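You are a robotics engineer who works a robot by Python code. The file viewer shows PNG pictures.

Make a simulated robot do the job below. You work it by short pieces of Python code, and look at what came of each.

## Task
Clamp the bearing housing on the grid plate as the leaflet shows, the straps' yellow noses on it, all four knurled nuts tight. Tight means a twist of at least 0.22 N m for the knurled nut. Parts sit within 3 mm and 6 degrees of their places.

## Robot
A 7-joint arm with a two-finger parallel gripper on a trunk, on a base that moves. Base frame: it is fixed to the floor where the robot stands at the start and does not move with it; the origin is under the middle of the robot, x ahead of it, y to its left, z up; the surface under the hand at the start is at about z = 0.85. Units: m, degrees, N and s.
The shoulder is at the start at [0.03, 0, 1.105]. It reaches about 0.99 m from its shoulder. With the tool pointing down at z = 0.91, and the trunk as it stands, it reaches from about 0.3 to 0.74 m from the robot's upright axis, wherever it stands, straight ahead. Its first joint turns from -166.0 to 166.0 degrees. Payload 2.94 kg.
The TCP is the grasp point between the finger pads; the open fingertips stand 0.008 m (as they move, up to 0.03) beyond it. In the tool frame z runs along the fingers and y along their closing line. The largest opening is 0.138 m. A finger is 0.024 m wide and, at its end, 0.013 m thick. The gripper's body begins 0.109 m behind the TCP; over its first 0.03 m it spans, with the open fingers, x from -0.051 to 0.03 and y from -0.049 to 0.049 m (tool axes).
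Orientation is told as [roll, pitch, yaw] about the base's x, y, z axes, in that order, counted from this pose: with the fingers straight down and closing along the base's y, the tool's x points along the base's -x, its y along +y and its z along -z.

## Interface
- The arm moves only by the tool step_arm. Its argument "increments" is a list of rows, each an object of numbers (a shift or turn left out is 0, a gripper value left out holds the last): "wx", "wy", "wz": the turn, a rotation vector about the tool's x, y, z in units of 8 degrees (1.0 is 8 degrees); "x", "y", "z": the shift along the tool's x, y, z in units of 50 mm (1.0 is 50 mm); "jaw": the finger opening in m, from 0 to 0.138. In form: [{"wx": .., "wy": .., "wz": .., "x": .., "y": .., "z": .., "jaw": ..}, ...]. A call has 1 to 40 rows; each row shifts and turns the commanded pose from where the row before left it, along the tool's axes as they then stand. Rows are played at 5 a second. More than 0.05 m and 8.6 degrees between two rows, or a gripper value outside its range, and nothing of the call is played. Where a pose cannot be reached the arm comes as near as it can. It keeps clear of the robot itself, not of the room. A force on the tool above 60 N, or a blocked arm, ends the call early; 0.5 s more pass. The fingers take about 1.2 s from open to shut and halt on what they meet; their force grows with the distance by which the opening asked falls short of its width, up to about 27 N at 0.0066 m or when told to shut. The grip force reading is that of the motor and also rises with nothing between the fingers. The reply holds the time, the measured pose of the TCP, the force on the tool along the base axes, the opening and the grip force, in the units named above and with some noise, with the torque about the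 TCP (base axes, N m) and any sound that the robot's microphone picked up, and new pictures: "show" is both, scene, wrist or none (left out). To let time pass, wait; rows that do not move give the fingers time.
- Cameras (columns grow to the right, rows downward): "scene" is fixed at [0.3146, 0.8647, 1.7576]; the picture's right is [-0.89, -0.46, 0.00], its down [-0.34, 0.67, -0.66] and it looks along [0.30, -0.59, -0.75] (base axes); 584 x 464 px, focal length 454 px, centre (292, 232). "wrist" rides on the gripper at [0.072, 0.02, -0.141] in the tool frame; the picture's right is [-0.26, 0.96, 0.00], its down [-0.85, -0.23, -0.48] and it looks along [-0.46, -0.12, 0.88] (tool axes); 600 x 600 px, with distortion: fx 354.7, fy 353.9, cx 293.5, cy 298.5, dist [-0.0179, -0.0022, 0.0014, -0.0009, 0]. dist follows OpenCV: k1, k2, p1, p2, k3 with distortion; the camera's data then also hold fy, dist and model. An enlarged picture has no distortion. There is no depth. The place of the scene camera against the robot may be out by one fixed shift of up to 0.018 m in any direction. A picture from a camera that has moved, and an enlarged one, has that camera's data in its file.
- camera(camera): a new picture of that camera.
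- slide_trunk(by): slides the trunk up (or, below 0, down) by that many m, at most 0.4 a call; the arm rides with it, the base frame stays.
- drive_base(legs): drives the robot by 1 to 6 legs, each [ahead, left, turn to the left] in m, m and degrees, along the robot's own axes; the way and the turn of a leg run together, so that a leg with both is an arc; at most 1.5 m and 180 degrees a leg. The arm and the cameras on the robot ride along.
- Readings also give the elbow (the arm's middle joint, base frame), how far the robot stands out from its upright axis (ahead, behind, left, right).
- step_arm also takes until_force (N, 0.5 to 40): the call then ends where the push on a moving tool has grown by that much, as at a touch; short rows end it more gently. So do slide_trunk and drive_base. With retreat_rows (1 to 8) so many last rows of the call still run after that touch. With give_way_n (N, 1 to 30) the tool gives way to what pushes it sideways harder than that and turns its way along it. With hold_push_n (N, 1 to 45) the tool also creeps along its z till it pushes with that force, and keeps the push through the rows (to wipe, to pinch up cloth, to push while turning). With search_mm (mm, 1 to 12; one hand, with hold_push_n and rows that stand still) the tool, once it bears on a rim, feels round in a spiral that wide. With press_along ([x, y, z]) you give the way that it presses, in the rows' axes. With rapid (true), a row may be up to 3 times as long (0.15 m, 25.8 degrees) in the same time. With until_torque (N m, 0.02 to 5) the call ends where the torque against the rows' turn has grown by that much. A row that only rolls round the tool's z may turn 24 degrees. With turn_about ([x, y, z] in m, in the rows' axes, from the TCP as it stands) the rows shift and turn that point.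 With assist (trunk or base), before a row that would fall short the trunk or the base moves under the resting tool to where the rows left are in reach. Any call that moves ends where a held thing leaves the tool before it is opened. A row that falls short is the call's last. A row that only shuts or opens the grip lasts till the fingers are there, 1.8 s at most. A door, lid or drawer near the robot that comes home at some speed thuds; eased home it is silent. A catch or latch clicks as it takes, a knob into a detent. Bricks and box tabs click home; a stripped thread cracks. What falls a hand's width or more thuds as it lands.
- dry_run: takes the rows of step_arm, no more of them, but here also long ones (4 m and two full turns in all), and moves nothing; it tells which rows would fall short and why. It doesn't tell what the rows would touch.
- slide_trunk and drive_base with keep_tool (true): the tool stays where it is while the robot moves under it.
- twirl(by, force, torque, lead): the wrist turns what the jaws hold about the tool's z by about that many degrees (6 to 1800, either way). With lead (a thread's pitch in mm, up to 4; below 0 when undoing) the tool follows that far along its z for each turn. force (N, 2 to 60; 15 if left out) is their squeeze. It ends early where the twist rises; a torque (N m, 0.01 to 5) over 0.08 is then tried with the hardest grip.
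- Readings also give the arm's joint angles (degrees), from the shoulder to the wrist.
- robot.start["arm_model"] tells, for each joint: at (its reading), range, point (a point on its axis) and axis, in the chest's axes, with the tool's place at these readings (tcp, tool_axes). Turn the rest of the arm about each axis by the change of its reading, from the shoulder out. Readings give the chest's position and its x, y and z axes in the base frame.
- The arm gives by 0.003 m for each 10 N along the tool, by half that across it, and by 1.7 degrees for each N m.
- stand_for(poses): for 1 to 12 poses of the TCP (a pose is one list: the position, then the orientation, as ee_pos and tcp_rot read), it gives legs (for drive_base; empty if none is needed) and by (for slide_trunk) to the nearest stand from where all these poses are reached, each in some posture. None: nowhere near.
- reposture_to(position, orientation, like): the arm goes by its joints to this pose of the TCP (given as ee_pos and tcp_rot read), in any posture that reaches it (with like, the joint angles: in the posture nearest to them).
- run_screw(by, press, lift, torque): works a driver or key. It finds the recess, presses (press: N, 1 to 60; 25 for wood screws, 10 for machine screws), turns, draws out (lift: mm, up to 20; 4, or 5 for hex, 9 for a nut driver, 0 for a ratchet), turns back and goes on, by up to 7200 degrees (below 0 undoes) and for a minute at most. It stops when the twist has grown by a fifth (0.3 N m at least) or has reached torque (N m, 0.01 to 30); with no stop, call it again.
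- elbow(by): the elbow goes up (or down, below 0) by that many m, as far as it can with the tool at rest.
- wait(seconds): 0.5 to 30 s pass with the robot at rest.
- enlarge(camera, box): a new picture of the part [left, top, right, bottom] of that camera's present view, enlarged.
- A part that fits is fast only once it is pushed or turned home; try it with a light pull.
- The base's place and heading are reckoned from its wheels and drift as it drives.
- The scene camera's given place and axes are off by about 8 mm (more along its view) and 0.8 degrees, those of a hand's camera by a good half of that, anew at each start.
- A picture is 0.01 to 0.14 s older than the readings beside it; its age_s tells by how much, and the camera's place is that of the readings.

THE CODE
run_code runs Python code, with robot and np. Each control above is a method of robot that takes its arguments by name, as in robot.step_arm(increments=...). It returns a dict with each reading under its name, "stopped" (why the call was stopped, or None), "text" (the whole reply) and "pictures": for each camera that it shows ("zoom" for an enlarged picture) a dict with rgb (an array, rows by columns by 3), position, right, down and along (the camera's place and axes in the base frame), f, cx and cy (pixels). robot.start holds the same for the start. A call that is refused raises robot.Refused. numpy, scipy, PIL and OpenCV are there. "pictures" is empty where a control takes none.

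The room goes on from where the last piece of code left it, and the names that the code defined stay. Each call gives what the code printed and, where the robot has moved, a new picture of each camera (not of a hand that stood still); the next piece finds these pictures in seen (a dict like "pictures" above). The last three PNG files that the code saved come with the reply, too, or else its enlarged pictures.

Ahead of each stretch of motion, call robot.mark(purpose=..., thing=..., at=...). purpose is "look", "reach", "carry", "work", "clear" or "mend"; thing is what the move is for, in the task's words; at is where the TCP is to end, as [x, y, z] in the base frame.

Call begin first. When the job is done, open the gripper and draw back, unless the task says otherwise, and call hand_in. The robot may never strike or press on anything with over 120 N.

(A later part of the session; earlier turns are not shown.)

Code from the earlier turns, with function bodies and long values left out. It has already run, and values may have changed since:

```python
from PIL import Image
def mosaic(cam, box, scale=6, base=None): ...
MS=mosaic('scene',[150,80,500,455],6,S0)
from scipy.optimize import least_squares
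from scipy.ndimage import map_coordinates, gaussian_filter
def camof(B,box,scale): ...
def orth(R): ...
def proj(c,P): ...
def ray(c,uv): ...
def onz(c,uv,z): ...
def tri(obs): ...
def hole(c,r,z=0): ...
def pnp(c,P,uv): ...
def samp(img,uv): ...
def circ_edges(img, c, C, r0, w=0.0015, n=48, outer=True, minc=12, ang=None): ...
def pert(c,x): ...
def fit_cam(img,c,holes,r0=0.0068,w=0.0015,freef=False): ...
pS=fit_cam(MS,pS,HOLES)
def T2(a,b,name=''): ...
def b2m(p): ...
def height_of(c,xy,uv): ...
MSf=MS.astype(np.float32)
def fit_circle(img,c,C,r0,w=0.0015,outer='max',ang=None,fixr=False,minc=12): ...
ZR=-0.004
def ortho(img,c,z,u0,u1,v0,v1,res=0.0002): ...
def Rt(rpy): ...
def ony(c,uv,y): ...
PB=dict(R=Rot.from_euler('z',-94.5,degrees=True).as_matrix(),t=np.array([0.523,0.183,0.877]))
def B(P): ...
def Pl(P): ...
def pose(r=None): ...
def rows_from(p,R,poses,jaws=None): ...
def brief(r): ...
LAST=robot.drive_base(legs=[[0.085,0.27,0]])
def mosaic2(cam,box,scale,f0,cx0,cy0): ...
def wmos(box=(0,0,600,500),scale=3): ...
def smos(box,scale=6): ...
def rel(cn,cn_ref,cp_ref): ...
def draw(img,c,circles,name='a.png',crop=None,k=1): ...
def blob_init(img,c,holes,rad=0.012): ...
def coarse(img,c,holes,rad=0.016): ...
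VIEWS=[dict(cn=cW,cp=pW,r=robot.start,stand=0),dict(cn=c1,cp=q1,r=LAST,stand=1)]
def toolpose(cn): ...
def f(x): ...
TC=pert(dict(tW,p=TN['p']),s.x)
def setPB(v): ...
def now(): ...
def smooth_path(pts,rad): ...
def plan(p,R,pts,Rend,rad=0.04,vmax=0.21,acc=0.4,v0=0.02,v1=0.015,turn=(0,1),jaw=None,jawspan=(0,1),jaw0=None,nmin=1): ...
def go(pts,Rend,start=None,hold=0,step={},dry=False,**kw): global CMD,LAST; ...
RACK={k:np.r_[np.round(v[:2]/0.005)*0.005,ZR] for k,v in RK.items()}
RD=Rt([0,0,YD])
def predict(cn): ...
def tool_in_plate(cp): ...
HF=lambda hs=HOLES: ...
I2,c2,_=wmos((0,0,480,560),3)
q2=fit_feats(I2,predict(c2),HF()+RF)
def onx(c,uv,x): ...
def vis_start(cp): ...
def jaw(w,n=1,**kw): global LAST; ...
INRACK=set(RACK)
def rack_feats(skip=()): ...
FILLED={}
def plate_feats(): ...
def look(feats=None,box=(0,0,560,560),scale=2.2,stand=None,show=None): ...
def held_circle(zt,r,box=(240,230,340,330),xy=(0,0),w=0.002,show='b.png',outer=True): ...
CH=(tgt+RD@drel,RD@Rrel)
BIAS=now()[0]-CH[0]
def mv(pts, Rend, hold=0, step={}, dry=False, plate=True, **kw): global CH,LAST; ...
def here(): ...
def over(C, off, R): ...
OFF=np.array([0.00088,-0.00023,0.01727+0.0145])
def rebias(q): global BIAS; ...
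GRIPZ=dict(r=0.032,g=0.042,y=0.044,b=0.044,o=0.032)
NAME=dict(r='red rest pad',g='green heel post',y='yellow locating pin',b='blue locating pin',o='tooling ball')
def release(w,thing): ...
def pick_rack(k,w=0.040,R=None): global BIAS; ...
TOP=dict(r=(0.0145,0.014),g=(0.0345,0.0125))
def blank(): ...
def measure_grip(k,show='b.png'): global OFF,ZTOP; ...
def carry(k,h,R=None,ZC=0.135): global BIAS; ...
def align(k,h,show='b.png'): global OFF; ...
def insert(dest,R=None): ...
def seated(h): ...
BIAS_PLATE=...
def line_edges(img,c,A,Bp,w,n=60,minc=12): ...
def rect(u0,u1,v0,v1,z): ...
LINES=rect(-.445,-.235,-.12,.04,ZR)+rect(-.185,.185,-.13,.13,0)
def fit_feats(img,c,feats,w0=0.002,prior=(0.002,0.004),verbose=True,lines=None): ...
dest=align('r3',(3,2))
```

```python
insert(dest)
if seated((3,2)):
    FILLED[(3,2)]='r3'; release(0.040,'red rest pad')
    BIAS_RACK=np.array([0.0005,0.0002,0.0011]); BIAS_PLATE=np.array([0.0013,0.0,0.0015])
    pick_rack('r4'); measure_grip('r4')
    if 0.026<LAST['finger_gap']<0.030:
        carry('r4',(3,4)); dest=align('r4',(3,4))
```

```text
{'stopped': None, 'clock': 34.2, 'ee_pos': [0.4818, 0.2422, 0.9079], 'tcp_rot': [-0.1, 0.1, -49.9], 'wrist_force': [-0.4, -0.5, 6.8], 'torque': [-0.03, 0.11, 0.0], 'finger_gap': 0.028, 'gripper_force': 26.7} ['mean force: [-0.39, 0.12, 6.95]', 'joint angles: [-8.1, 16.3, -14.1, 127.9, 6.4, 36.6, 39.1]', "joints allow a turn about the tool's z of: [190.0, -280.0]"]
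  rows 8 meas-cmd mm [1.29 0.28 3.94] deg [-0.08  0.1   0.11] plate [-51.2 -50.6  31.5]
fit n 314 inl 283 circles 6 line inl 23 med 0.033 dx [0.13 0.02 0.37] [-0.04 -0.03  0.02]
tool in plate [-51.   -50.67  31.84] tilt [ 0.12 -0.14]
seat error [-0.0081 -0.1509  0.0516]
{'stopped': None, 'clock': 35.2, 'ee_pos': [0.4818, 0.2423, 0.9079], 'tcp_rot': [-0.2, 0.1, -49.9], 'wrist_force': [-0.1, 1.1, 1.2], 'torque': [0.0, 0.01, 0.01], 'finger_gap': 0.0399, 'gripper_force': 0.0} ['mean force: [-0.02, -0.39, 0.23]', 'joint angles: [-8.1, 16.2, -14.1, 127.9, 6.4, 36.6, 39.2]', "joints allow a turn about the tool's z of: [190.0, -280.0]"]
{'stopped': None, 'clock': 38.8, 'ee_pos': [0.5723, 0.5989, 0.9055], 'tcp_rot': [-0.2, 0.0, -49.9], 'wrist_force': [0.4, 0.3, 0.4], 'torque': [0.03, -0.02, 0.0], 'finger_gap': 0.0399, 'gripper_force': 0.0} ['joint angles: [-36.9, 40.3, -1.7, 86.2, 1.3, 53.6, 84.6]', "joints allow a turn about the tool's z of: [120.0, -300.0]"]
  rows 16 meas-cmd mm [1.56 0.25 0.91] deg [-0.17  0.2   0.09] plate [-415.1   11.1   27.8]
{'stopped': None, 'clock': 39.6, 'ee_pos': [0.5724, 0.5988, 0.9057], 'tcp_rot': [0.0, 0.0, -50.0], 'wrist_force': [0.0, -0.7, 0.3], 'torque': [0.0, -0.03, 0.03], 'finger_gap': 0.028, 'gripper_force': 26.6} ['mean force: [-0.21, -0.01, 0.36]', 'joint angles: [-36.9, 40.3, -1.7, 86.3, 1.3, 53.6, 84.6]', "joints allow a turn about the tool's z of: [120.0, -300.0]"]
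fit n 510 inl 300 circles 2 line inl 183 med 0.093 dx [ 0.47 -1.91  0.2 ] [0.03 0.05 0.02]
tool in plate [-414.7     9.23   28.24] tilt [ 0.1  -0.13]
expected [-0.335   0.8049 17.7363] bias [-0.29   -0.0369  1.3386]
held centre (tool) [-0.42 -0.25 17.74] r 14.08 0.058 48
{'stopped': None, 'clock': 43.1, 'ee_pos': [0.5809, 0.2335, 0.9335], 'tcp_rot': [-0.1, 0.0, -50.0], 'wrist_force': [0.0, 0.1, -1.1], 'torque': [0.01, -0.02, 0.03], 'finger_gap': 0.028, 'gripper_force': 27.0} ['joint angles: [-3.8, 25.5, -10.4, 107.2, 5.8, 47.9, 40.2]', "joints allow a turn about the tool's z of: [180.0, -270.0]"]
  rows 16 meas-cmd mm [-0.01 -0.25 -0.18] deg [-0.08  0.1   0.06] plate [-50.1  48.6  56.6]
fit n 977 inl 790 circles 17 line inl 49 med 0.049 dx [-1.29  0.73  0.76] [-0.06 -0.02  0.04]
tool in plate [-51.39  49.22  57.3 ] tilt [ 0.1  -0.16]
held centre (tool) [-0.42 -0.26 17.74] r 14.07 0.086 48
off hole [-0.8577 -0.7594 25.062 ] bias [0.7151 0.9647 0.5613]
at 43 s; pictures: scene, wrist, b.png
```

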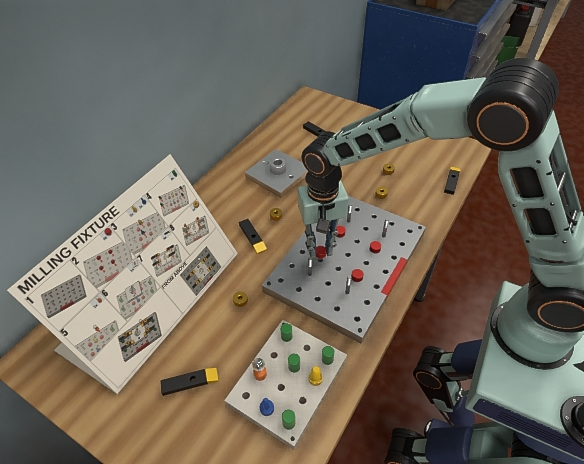

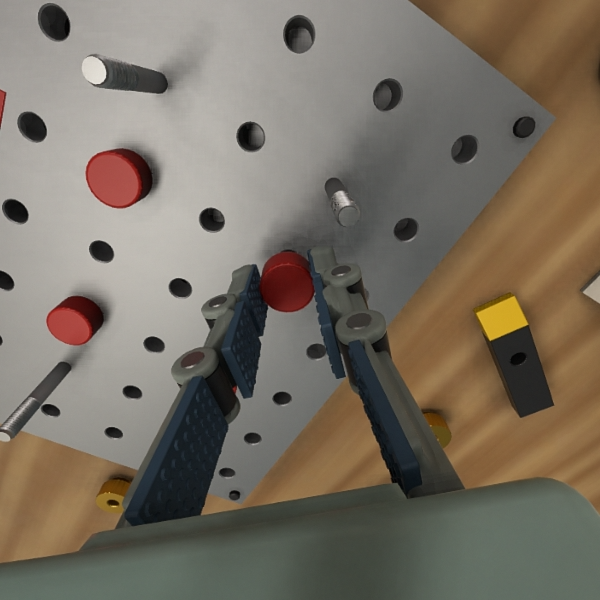

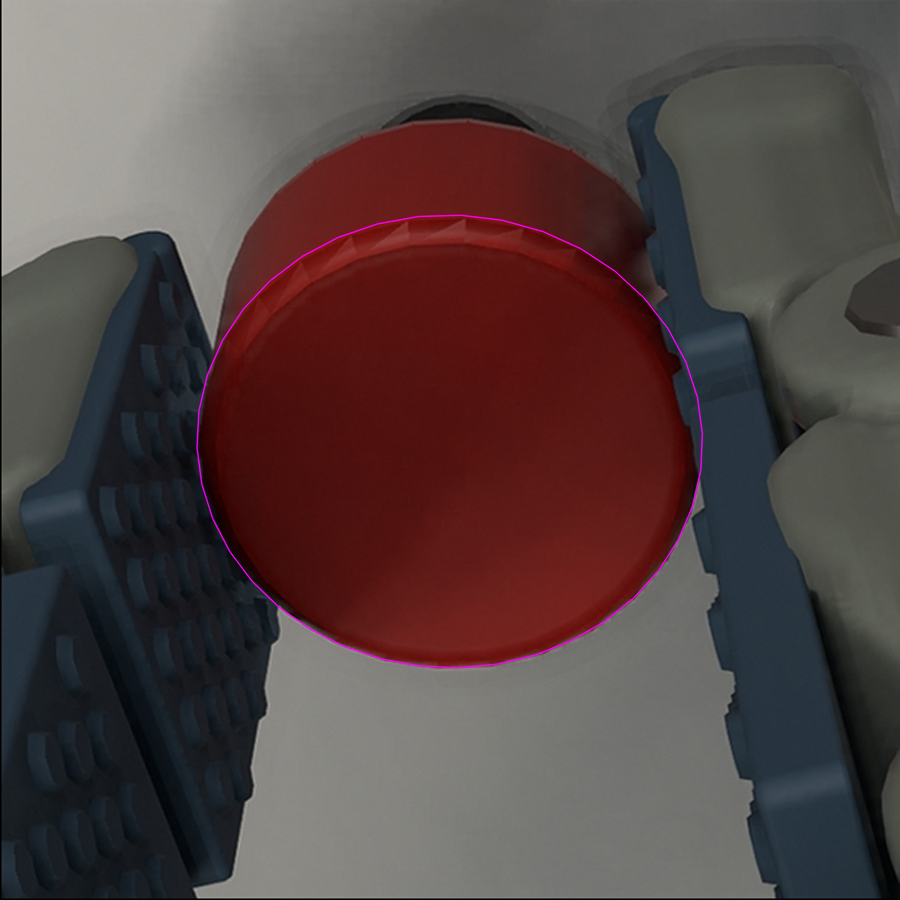

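```python
insert(dest)
ok=seated((3,4))
if ok: FILLED[(3,4)]='r4'
I2f=I2.astype(np.float32)
for k,h,r0 in (('y',.047,.006),('b',.047,.003),('y',.0095,.014),('b',.0095,.014)):
    C=RACK[k]+[0,0,h]
    a,b=fit_circle(I2f,q2,C,r0,0.001),fit_circle(MSf,pS,C,r0,0.001)
    print(k,a[0]*1e3,a[1]*1e3,b[0]*1e3,b[1]*1e3,(tri([(q2,proj(q2,a[0])),(pS,proj(pS,b[0]))])[0]-RACK[k])*1e3)
ci=[(RACK['y']+[0,0,.047],.006),(RACK['y']+[0,0,.010],.009),(RACK['y']+[0,0,.042],.009),(RACK['y']+[0,0,.0095],.014),(RACK['b']+[0,0,.047],.003),(RACK['b']+[0,0,.010],.006),(RACK['b']+[0,0,.042],.006),(RACK['b']+[0,0,.0095],.014),(RACK['o']+[0,0,.016],.013),(RACK['o'],.013),(RACK['o']+[0,0,.046],.0125)]
_=draw(MS,pS,ci,'a.png',crop=(580,1630,1080,2050),k=3)
```

```text
{'stopped': None, 'clock': 44.9, 'ee_pos': [0.5829, 0.2327, 0.9088], 'tcp_rot': [-0.1, 0.1, -49.8], 'wrist_force': [-1.4, 0.2, 1.0], 'torque': [0.05, 0.0, 0.01], 'finger_gap': 0.028, 'gripper_force': 27.3} ['mean force: [-0.19, -0.5, 0.84]', 'joint angles: [-3.2, 28.1, -10.0, 108.0, 6.6, 44.5, 39.4]', "joints allow a turn about the tool's z of: [180.0, -270.0]"]
  rows 8 meas-cmd mm [ 1.74 -0.68  1.57] deg [-0.06  0.1   0.1 ] plate [-49.   51.1  31.2]
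fit n 380 inl 337 circles 8 line inl 17 med 0.04 dx [-0.83 -0.72  1.02] [-0.   -0.    0.04]
tool in plate [-49.83  50.46  32.27] tilt [ 0.08 -0.1 ]
seat error [0.6886 0.5182 0.0313]
y [-315.1736  -90.4258   43.    ] 5.781961404136711 [-315.2686  -90.1442   43.    ] 6.21628781599403 [-0.4166 -0.2499 47.5036]
b [-414.9624  -40.0891   43.    ] 2.418085514885351 [-414.725   -39.6765   43.    ] 2.6737780473178563 [ 0.0977  0.0359 47.8032]
y [-314.5695  -90.3566    5.5   ] 13.976023196206386 [-314.4459  -89.7415    5.5   ] 13.950025942287333 [ 0.0377 -0.0025 10.7915]
b [-415.1393  -40.072     5.5   ] 14.00787035505225 [-414.6938  -39.6944    5.5   ] 13.990338054430891 [-0.0052  0.0014 10.6474]
at 45 s; pictures: scene, wrist, a.png
```

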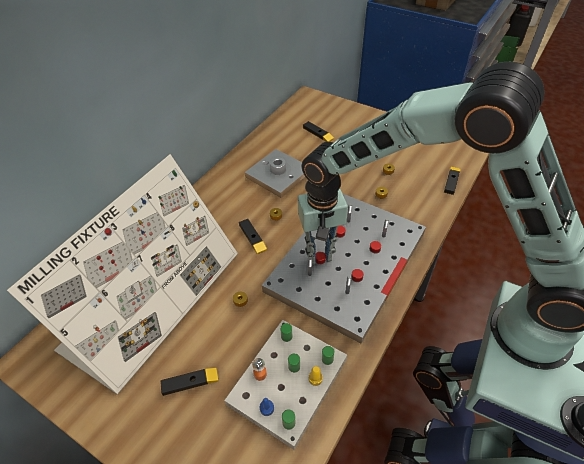

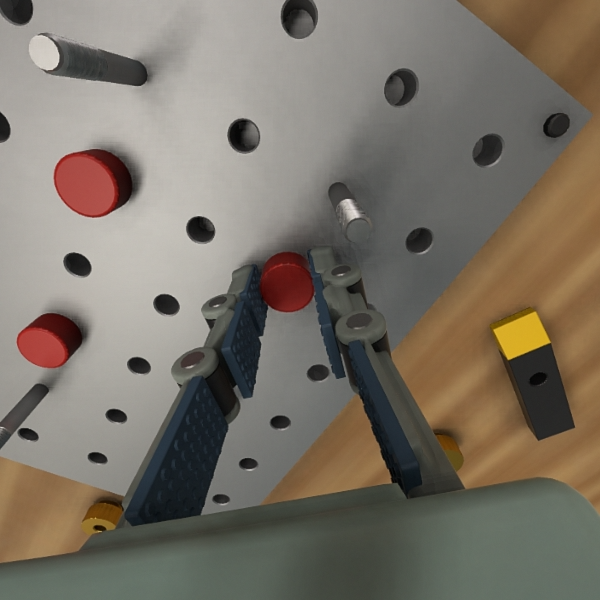

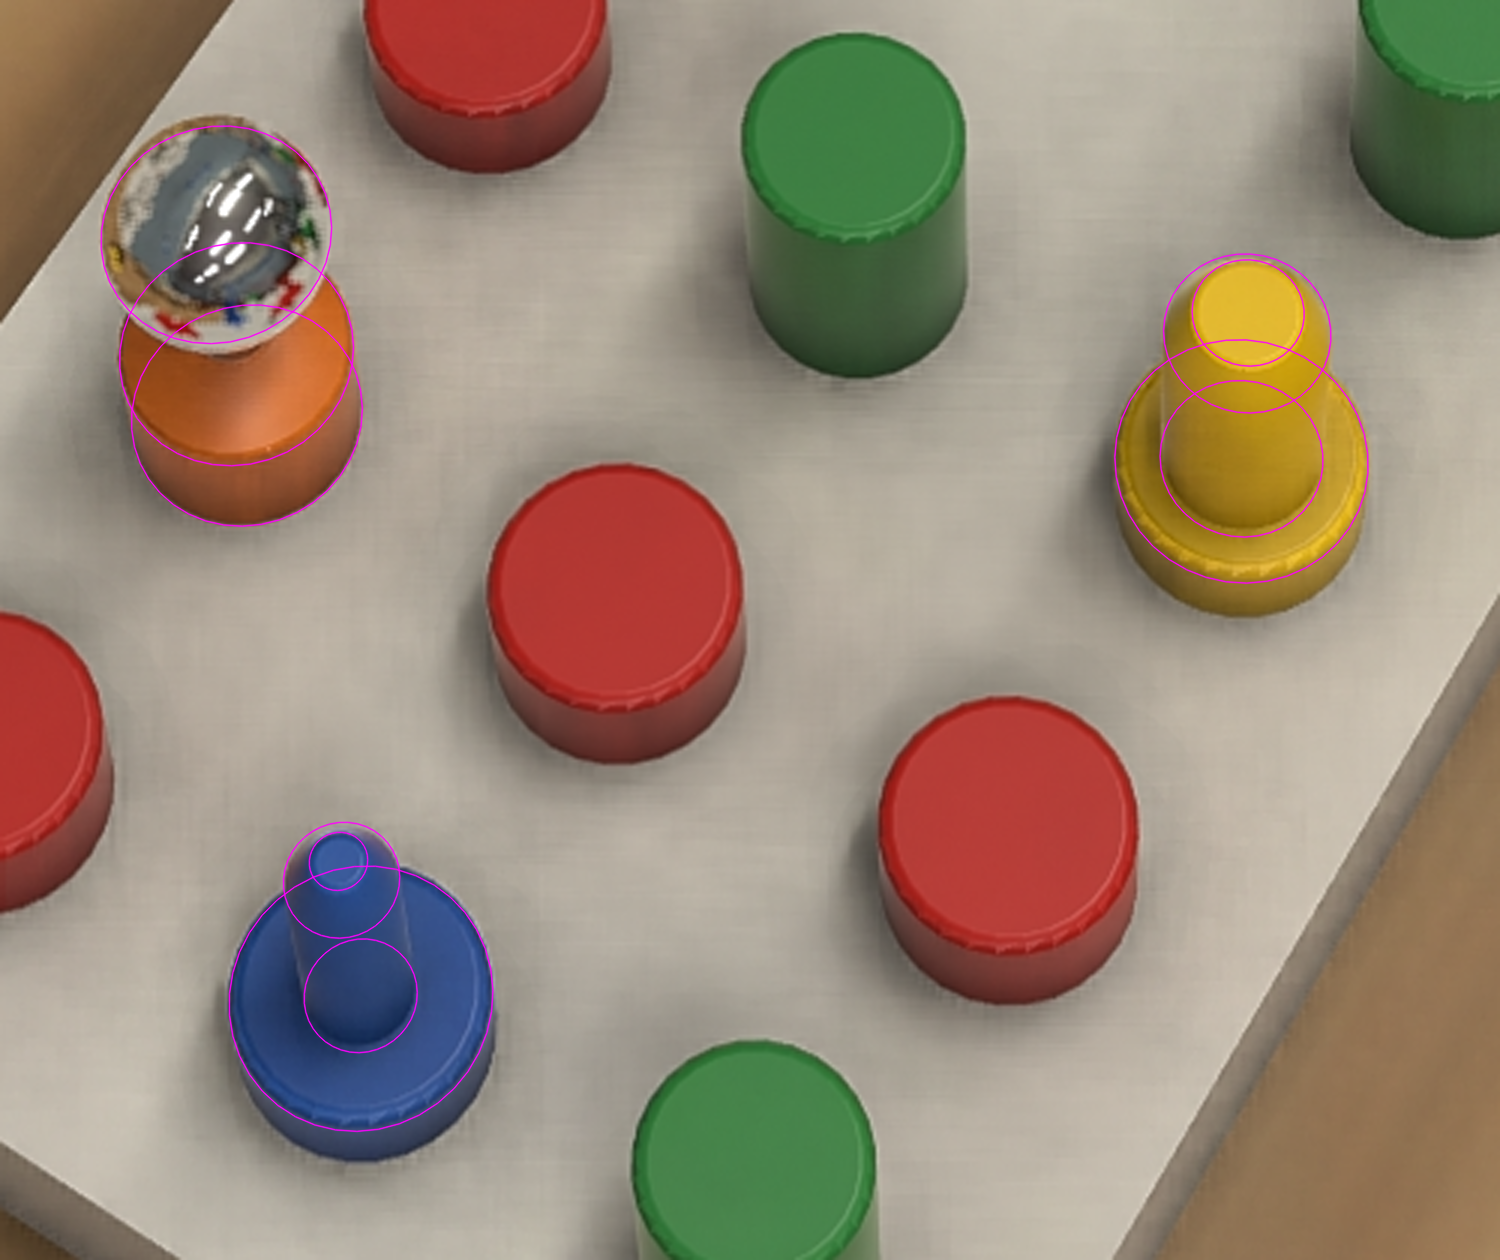

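```python
GRIPZ.update(y=0.046,b=0.046)
TOP.update(y=(0.0,0.014),b=(0.0,0.014),o=(0.0,0.013))
ARC=np.radians(np.linspace(-65,65,48))
def held_circle(zt,r,box=(240,230,340,330),xy=(0,0),w=0.002,show='b.png',outer=True,arc=None):
    Iz,cz,_=wmos(box,6); F=np.diag([1.,-1,-1])
    tz=dict(cz,p=F@TC['p'],R=F@TC['R'])
    arc=HARC if arc is None else arc
    C,rr,res,n=fit_circle(Iz.astype(np.float32),tz,F@np.array([*xy,zt]),r,w,outer=outer if not arc else 'max',ang=ARC if arc else None,fixr=bool(arc))
    if show: draw(Iz,tz,[(C,rr)]+[(C+[0,0,h],r_) for h,r_ in HEXTRA],show,k=1.5)
    print('held centre (tool)',np.round(F@C*1e3,2),'r',round(rr*1e3,2),round(res,3),n)
    return F@C,rr
HARC=True; HEXTRA=[(0.0107,0.014),(0.0477,0.0056)]
release(0.040,'red rest pad')
BIAS_RACK=np.array([0.0,0.0001,0.0011])
pick_rack('y',w=0.032); measure_grip('y')
```

```text
{'stopped': None, 'clock': 45.7, 'ee_pos': [0.5822, 0.2315, 0.9092], 'tcp_rot': [-0.1, 0.1, -49.8], 'wrist_force': [-1.0, -0.5, 1.8], 'torque': [0.01, 0.0, -0.01], 'finger_gap': 0.0397, 'gripper_force': 0.1} ['mean force: [-0.36, -0.23, 1.24]', 'joint angles: [-3.2, 28.2, -10.0, 108.1, 6.6, 44.4, 39.4]', "joints allow a turn about the tool's z of: [180.0, -270.0]"]
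{'stopped': None, 'clock': 48.9, 'ee_pos': [0.4651, 0.5093, 0.9163], 'tcp_rot': [0.0, 0.0, -49.8], 'wrist_force': [-0.3, -0.1, -1.0], 'torque': [-0.03, -0.01, -0.01], 'finger_gap': 0.0318, 'gripper_force': 0.1} ['joint angles: [-33.6, 21.1, 0.9, 117.3, -0.7, 41.6, 84.6]', "joints allow a turn about the tool's z of: [140.0, -310.0]"]
  rows 14 meas-cmd mm [-0.08  0.6   0.24] deg [-0.14 -0.09  0.17] plate [-315.5  -90.1   41.1]
{'stopped': None, 'clock': 49.7, 'ee_pos': [0.4651, 0.5093, 0.9166], 'tcp_rot': [0.0, 0.0, -49.8], 'wrist_force': [-0.1, -0.3, -0.3], 'torque': [-0.01, 0.02, 0.01], 'finger_gap': 0.018, 'gripper_force': 27.0} ['mean force: [0.12, -0.12, 0.05]', 'joint angles: [-33.6, 21.1, 0.9, 117.3, -0.6, 41.6, 84.6]', "joints allow a turn about the tool's z of: [140.0, -310.0]"]
fit n 695 inl 374 circles 3 line inl 203 med 0.124 dx [ 0.31 -0.08  0.24] [-0.01  0.06  0.03]
tool in plate [-315.43  -90.22   41.58] tilt [0.04 0.12]
expected [-0.3694 -0.1941 45.5854] bias [-0.1858  0.5458  0.6847]
held centre (tool) [-0.44 -0.13 45.59] r 14.0 0.027 47
at 50 s; pictures: scene, wrist, b.png
```

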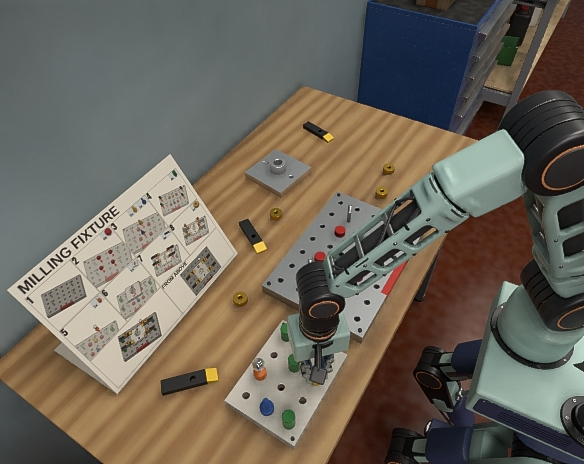

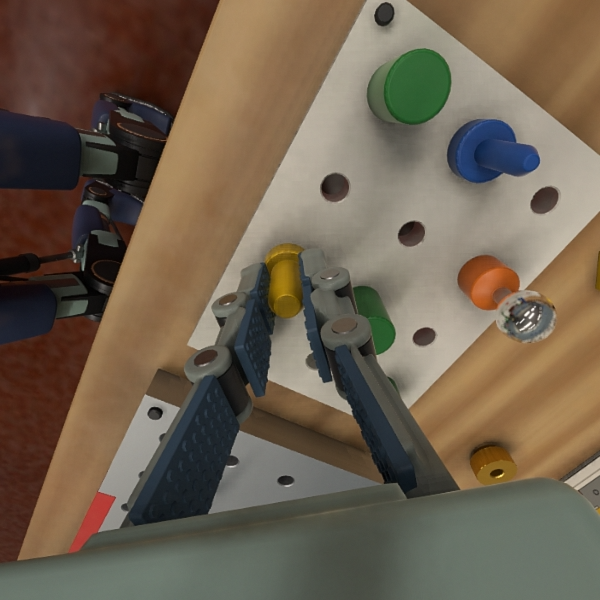

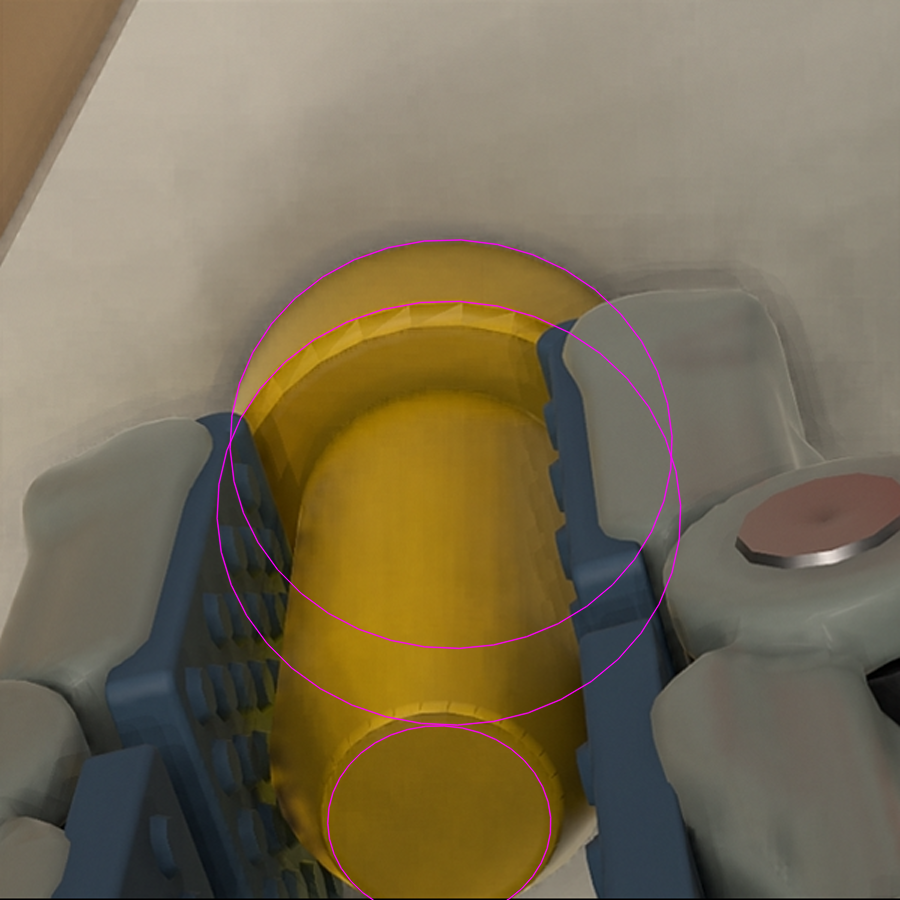

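```python
BIAS_PLATE=np.array([0.001,0.0,0.001])
carry('y',(4,4)); dest=align('y',(4,4))
```

```text
{'stopped': 'stopped in row 9: the held thing left the tool; the commanded pose is now the measured one', 'clock': 51.8, 'ee_pos': [0.5168, 0.3554, 1.0275], 'tcp_rot': [0.2, 0.1, -49.7], 'wrist_force': [0.0, -1.0, 0.0], 'torque': [0.02, 0.01, -0.02], 'finger_gap': 0.0, 'gripper_force': 22.0} ['joint angles: [-18.0, 9.5, -7.1, 112.5, 1.5, 58.0, 59.8]', "joints allow a turn about the tool's z of: [120.0, -240.0]", 'heard: thud', 'stopped in row 9: the held thing left the tool; the commanded pose is now the measured one']
STOPPED clock: 51.8
ee_pos: [0.5168, 0.3554, 1.0275]
tcp_rot: [0.2, 0.1, -49.7]
wrist_force: [0.0, -1.0, 0.0]
torque: [0.02, 0.01, -0.02]
finger_gap: 0.0
gripper_force: 22.0
joint angles: [-18.0, 9.5, -7.1, 112.5, 1.5, 58.0, 59.8]
elbow: [0.2058, 0.2957, 1.4531]
joints allow a turn about the tool's z of: [120.0, -240.0]
trunk travel left (down, up): [-0.325, 0.129]
robot x, y, heading: [0.0891, 0.273, -0.3]
stands out: [0.486, 0.283, 0.283, 0.283]
chest position: [0.0867, 0.2733, 1.1043]
chest axes: [[1.0, -0.0014, 0.0], [0.0014, 1.0, 0.0001], [0.0, -0.0001, 1.0]]
heard: thud
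stopped in row 9: the held thing left the tool; the commanded pose is now the measured one
  rows 15 meas-cmd mm [-0.19  0.55  0.68] deg [0. 0. 0.] plate [-164.9  -22.4  148.9]
fit n 1024 inl 709 circles 13 line inl 216 med 0.085 dx [ 0.48 -0.58  0.34] [-0.04 -0.03  0.03]
tool in plate [-166.54  -23.89  149.93] tilt [-0.26 -0.06]
held centre (tool) [-0.79  1.88 45.59] r 14.0 0.291 12
off hole [-167.5204  -72.0596  104.3483] bias [-1.5501  2.269   1.7356]
at 53 s; pictures: scene, wrist, b.png
```

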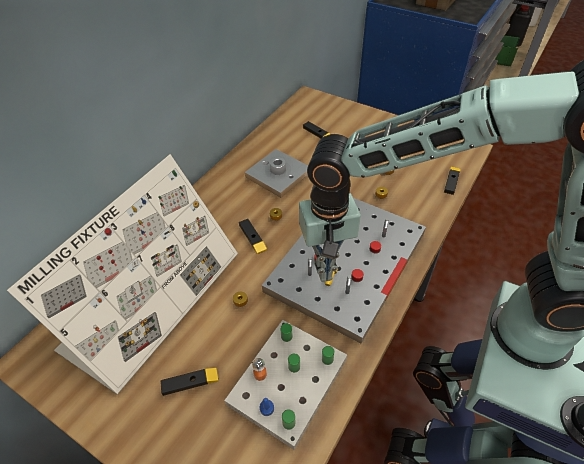

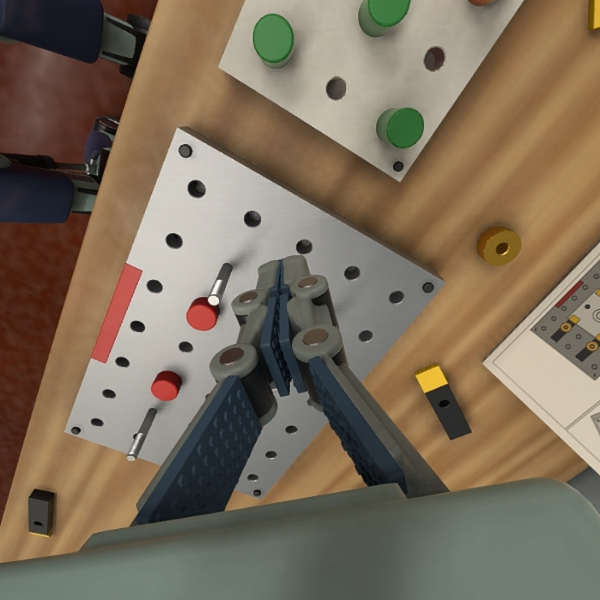

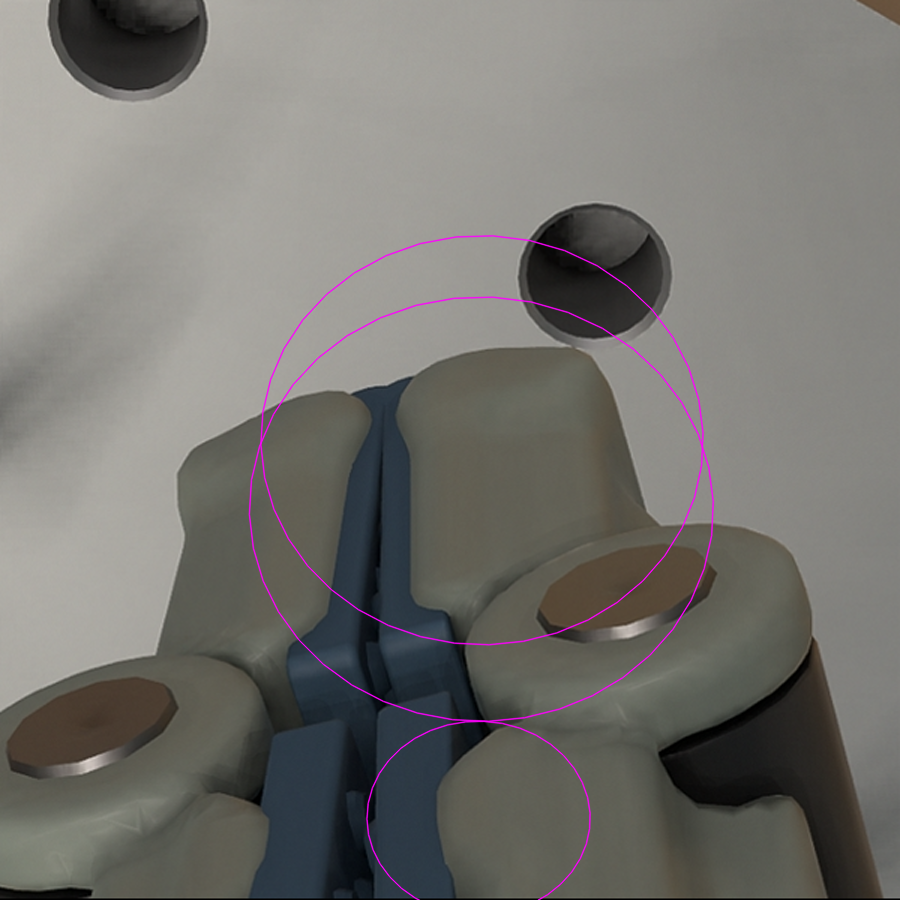

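```python
qh=VIEWS[-1]['cp']
Is,cs_=smos((280,235,377,312)); Image.fromarray(Is).resize((1455,1155),Image.BICUBIC).save('a.png')
Iw,cw_,_=wmos((150,220,400,450),4); Image.fromarray(Iw).save('b.png')
```

```text
at 53 s; pictures: a.png, b.png
```

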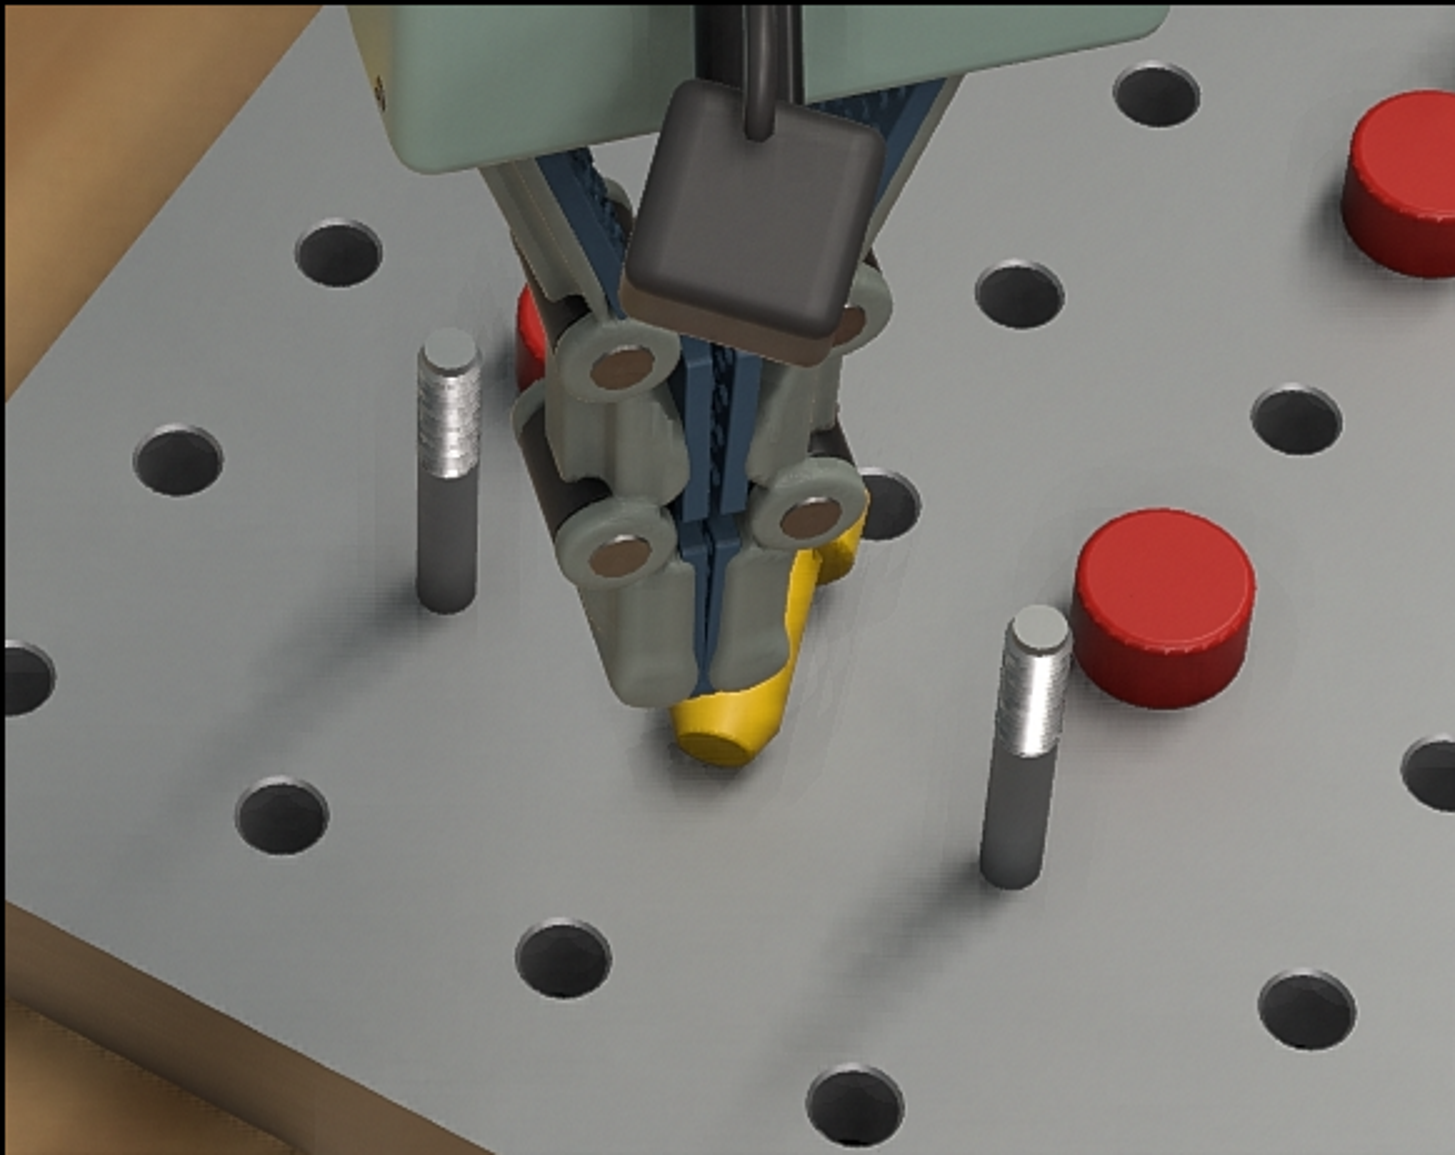

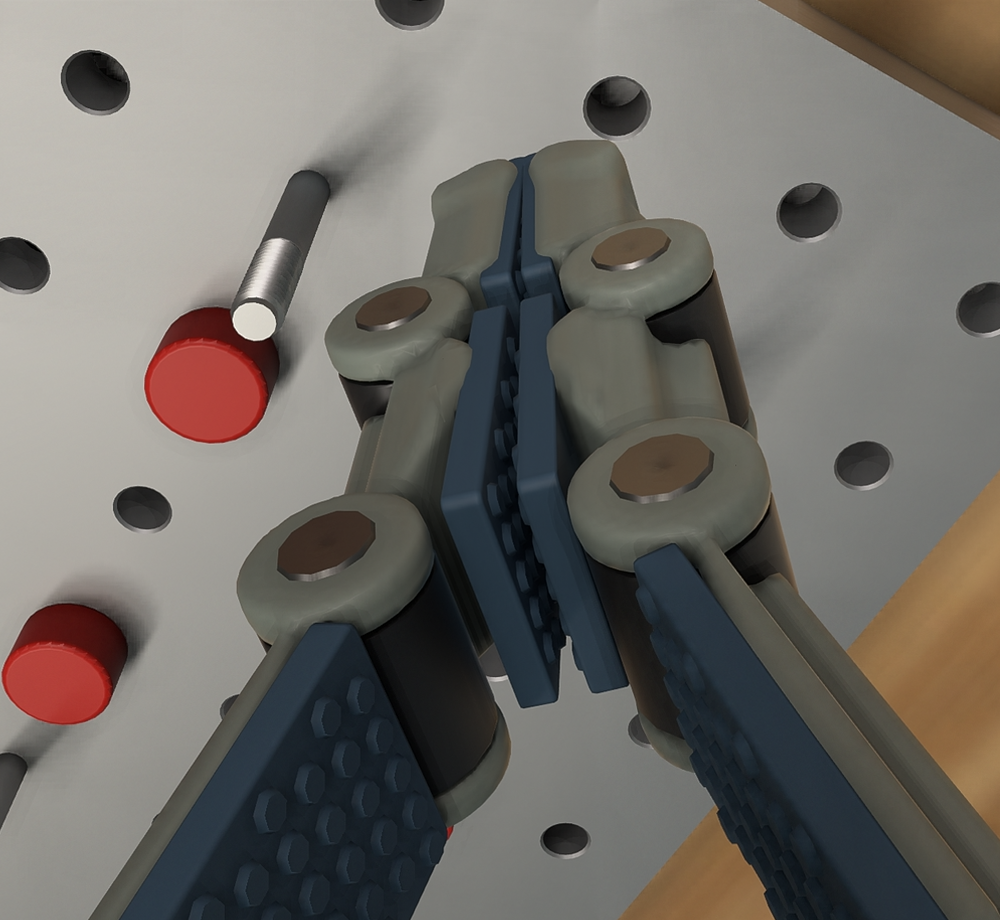

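```python
print(onz(cs_,np.array([715,748])/2.5,0.008)*1e3, onz(cs_,np.array([[780,725],[818,552]])/2.5,np.array([0.0095,0.013]))*1e3, onz(cs_,np.array([862,540])/2.5,0.014)*1e3)
def Rplate(R): return PB['R']@R
def slant(adir_deg,phi):
    # tool leaning by phi, pointing along the plate direction adir; hand camera on the side it comes from
    a=np.radians(adir_deg); d=np.array([np.cos(a),np.sin(a),0]); ph=np.radians(phi); up=np.array([0,0,1.])
    z=np.sin(ph)*d-np.cos(ph)*up; x=-np.cos(ph)*d-np.sin(ph)*up
    return Rplate(np.c_[x,np.cross(z,x),z])
Rg=slant(0,48); Ri=slant(0,-51)
tip=np.array([-0.088,0.003,0.0115]); zg=PB['R'].T@Rg[:,2]; zi=PB['R'].T@Ri[:,2]
G=tip-0.03*zg; Ins=hole(4,4,0.022)-0.03*zi
seq=[(B(G-0.07*zg+[0,0,0.02]),Rg),(B(G),Rg),(B(G+[0,0,0.1]),Rg),(B(Ins+[0,0,0.1]),Ri),(B(Ins),Ri)]
print(robot.dry_run(increments=rows_from(*CH,seq))['text'])
```

```text
[-109.5299   -3.4577    8.    ] [[-101.5584  -10.3847    9.5   ]
 [ -71.8924   -0.7728   13.    ]] [-66.9725  -5.8567  14.    ]
every row is in reach
at 53 s; pictures: scene, wrist
```

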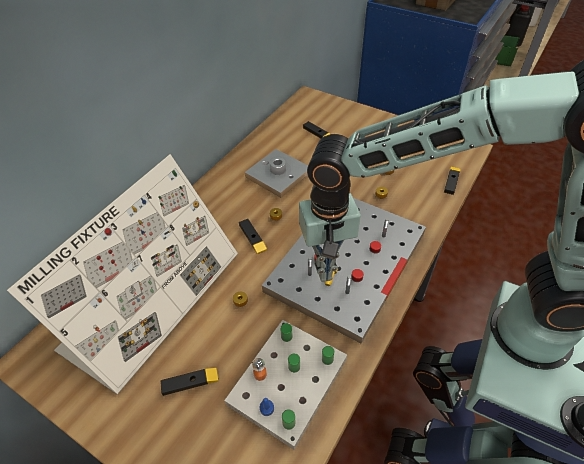

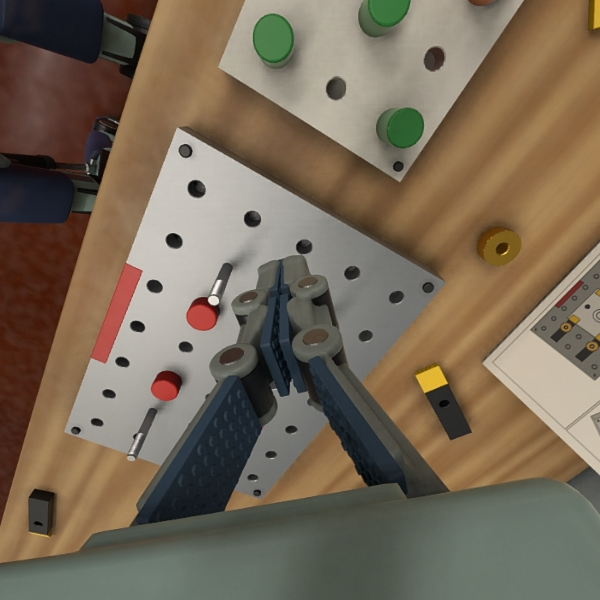

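```python
def tcp_for_tip(tip,R,L=0.030): return np.array(tip)-L*(PB['R'].T@R[:,2])
d18=np.array([np.cos(np.radians(18)),np.sin(np.radians(18)),0]); gp=np.array([-0.0857,0.0042,0.0115])
Rm=slant(18,20)
robot.mark(purpose='mend',thing='dropped yellow locating pin',at=B(tcp_for_tip(gp,slant(18,48))).tolist())
mv([tcp_for_tip(gp-0.040*d18+[0,0,0.085],Rm)],Rm,jaw=0.027,hold=1)
I6,q6=look(plate_feats()+rack_feats(['y']),show='a.png')
uv=proj(dict(q6,f=354.7,cx=293.5,cy=298.5),gp); print(uv)
Iw,cw_,_=wmos((uv[0]-60,uv[1]-60,uv[0]+60,uv[1]+60),6); cw_=dict(cw_,p=q6['p'],R=q6['R']); Image.fromarray(Iw).resize((1440,1440),Image.BICUBIC).save('b.png')
Is,cs_=smos((280,235,377,312)); Image.fromarray(Is).resize((1455,1155),Image.BICUBIC).save('c.png')
```

```text
{'stopped': None, 'clock': 54.2, 'ee_pos': [0.5274, 0.3211, 1.0007], 'tcp_rot': [0.3, -19.7, -76.8], 'wrist_force': [0.7, -0.2, -0.4], 'torque': [0.03, -0.02, 0.0], 'finger_gap': 0.027, 'gripper_force': 0.1} ['joint angles: [-29.5, 13.5, -11.2, 115.0, -20.9, 55.2, 107.8]', "joints allow a turn about the tool's z of: [70.0, -290.0]"]
  rows 7 meas-cmd mm [-0.    2.03  1.87] deg [ 0.24 -0.13  0.14] plate [-133.4   -9.8  124.8]
fit n 1201 inl 722 circles 15 line inl 105 med 0.104 dx [-0.76 -1.14 -0.06] [-0.01  0.08 -0.03]
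tool in plate [-134.31  -10.98  124.59] tilt [18.31  6.18]
[291.5402 237.8754]
at 54 s; pictures: scene, wrist, a.png, b.png, c.png
```

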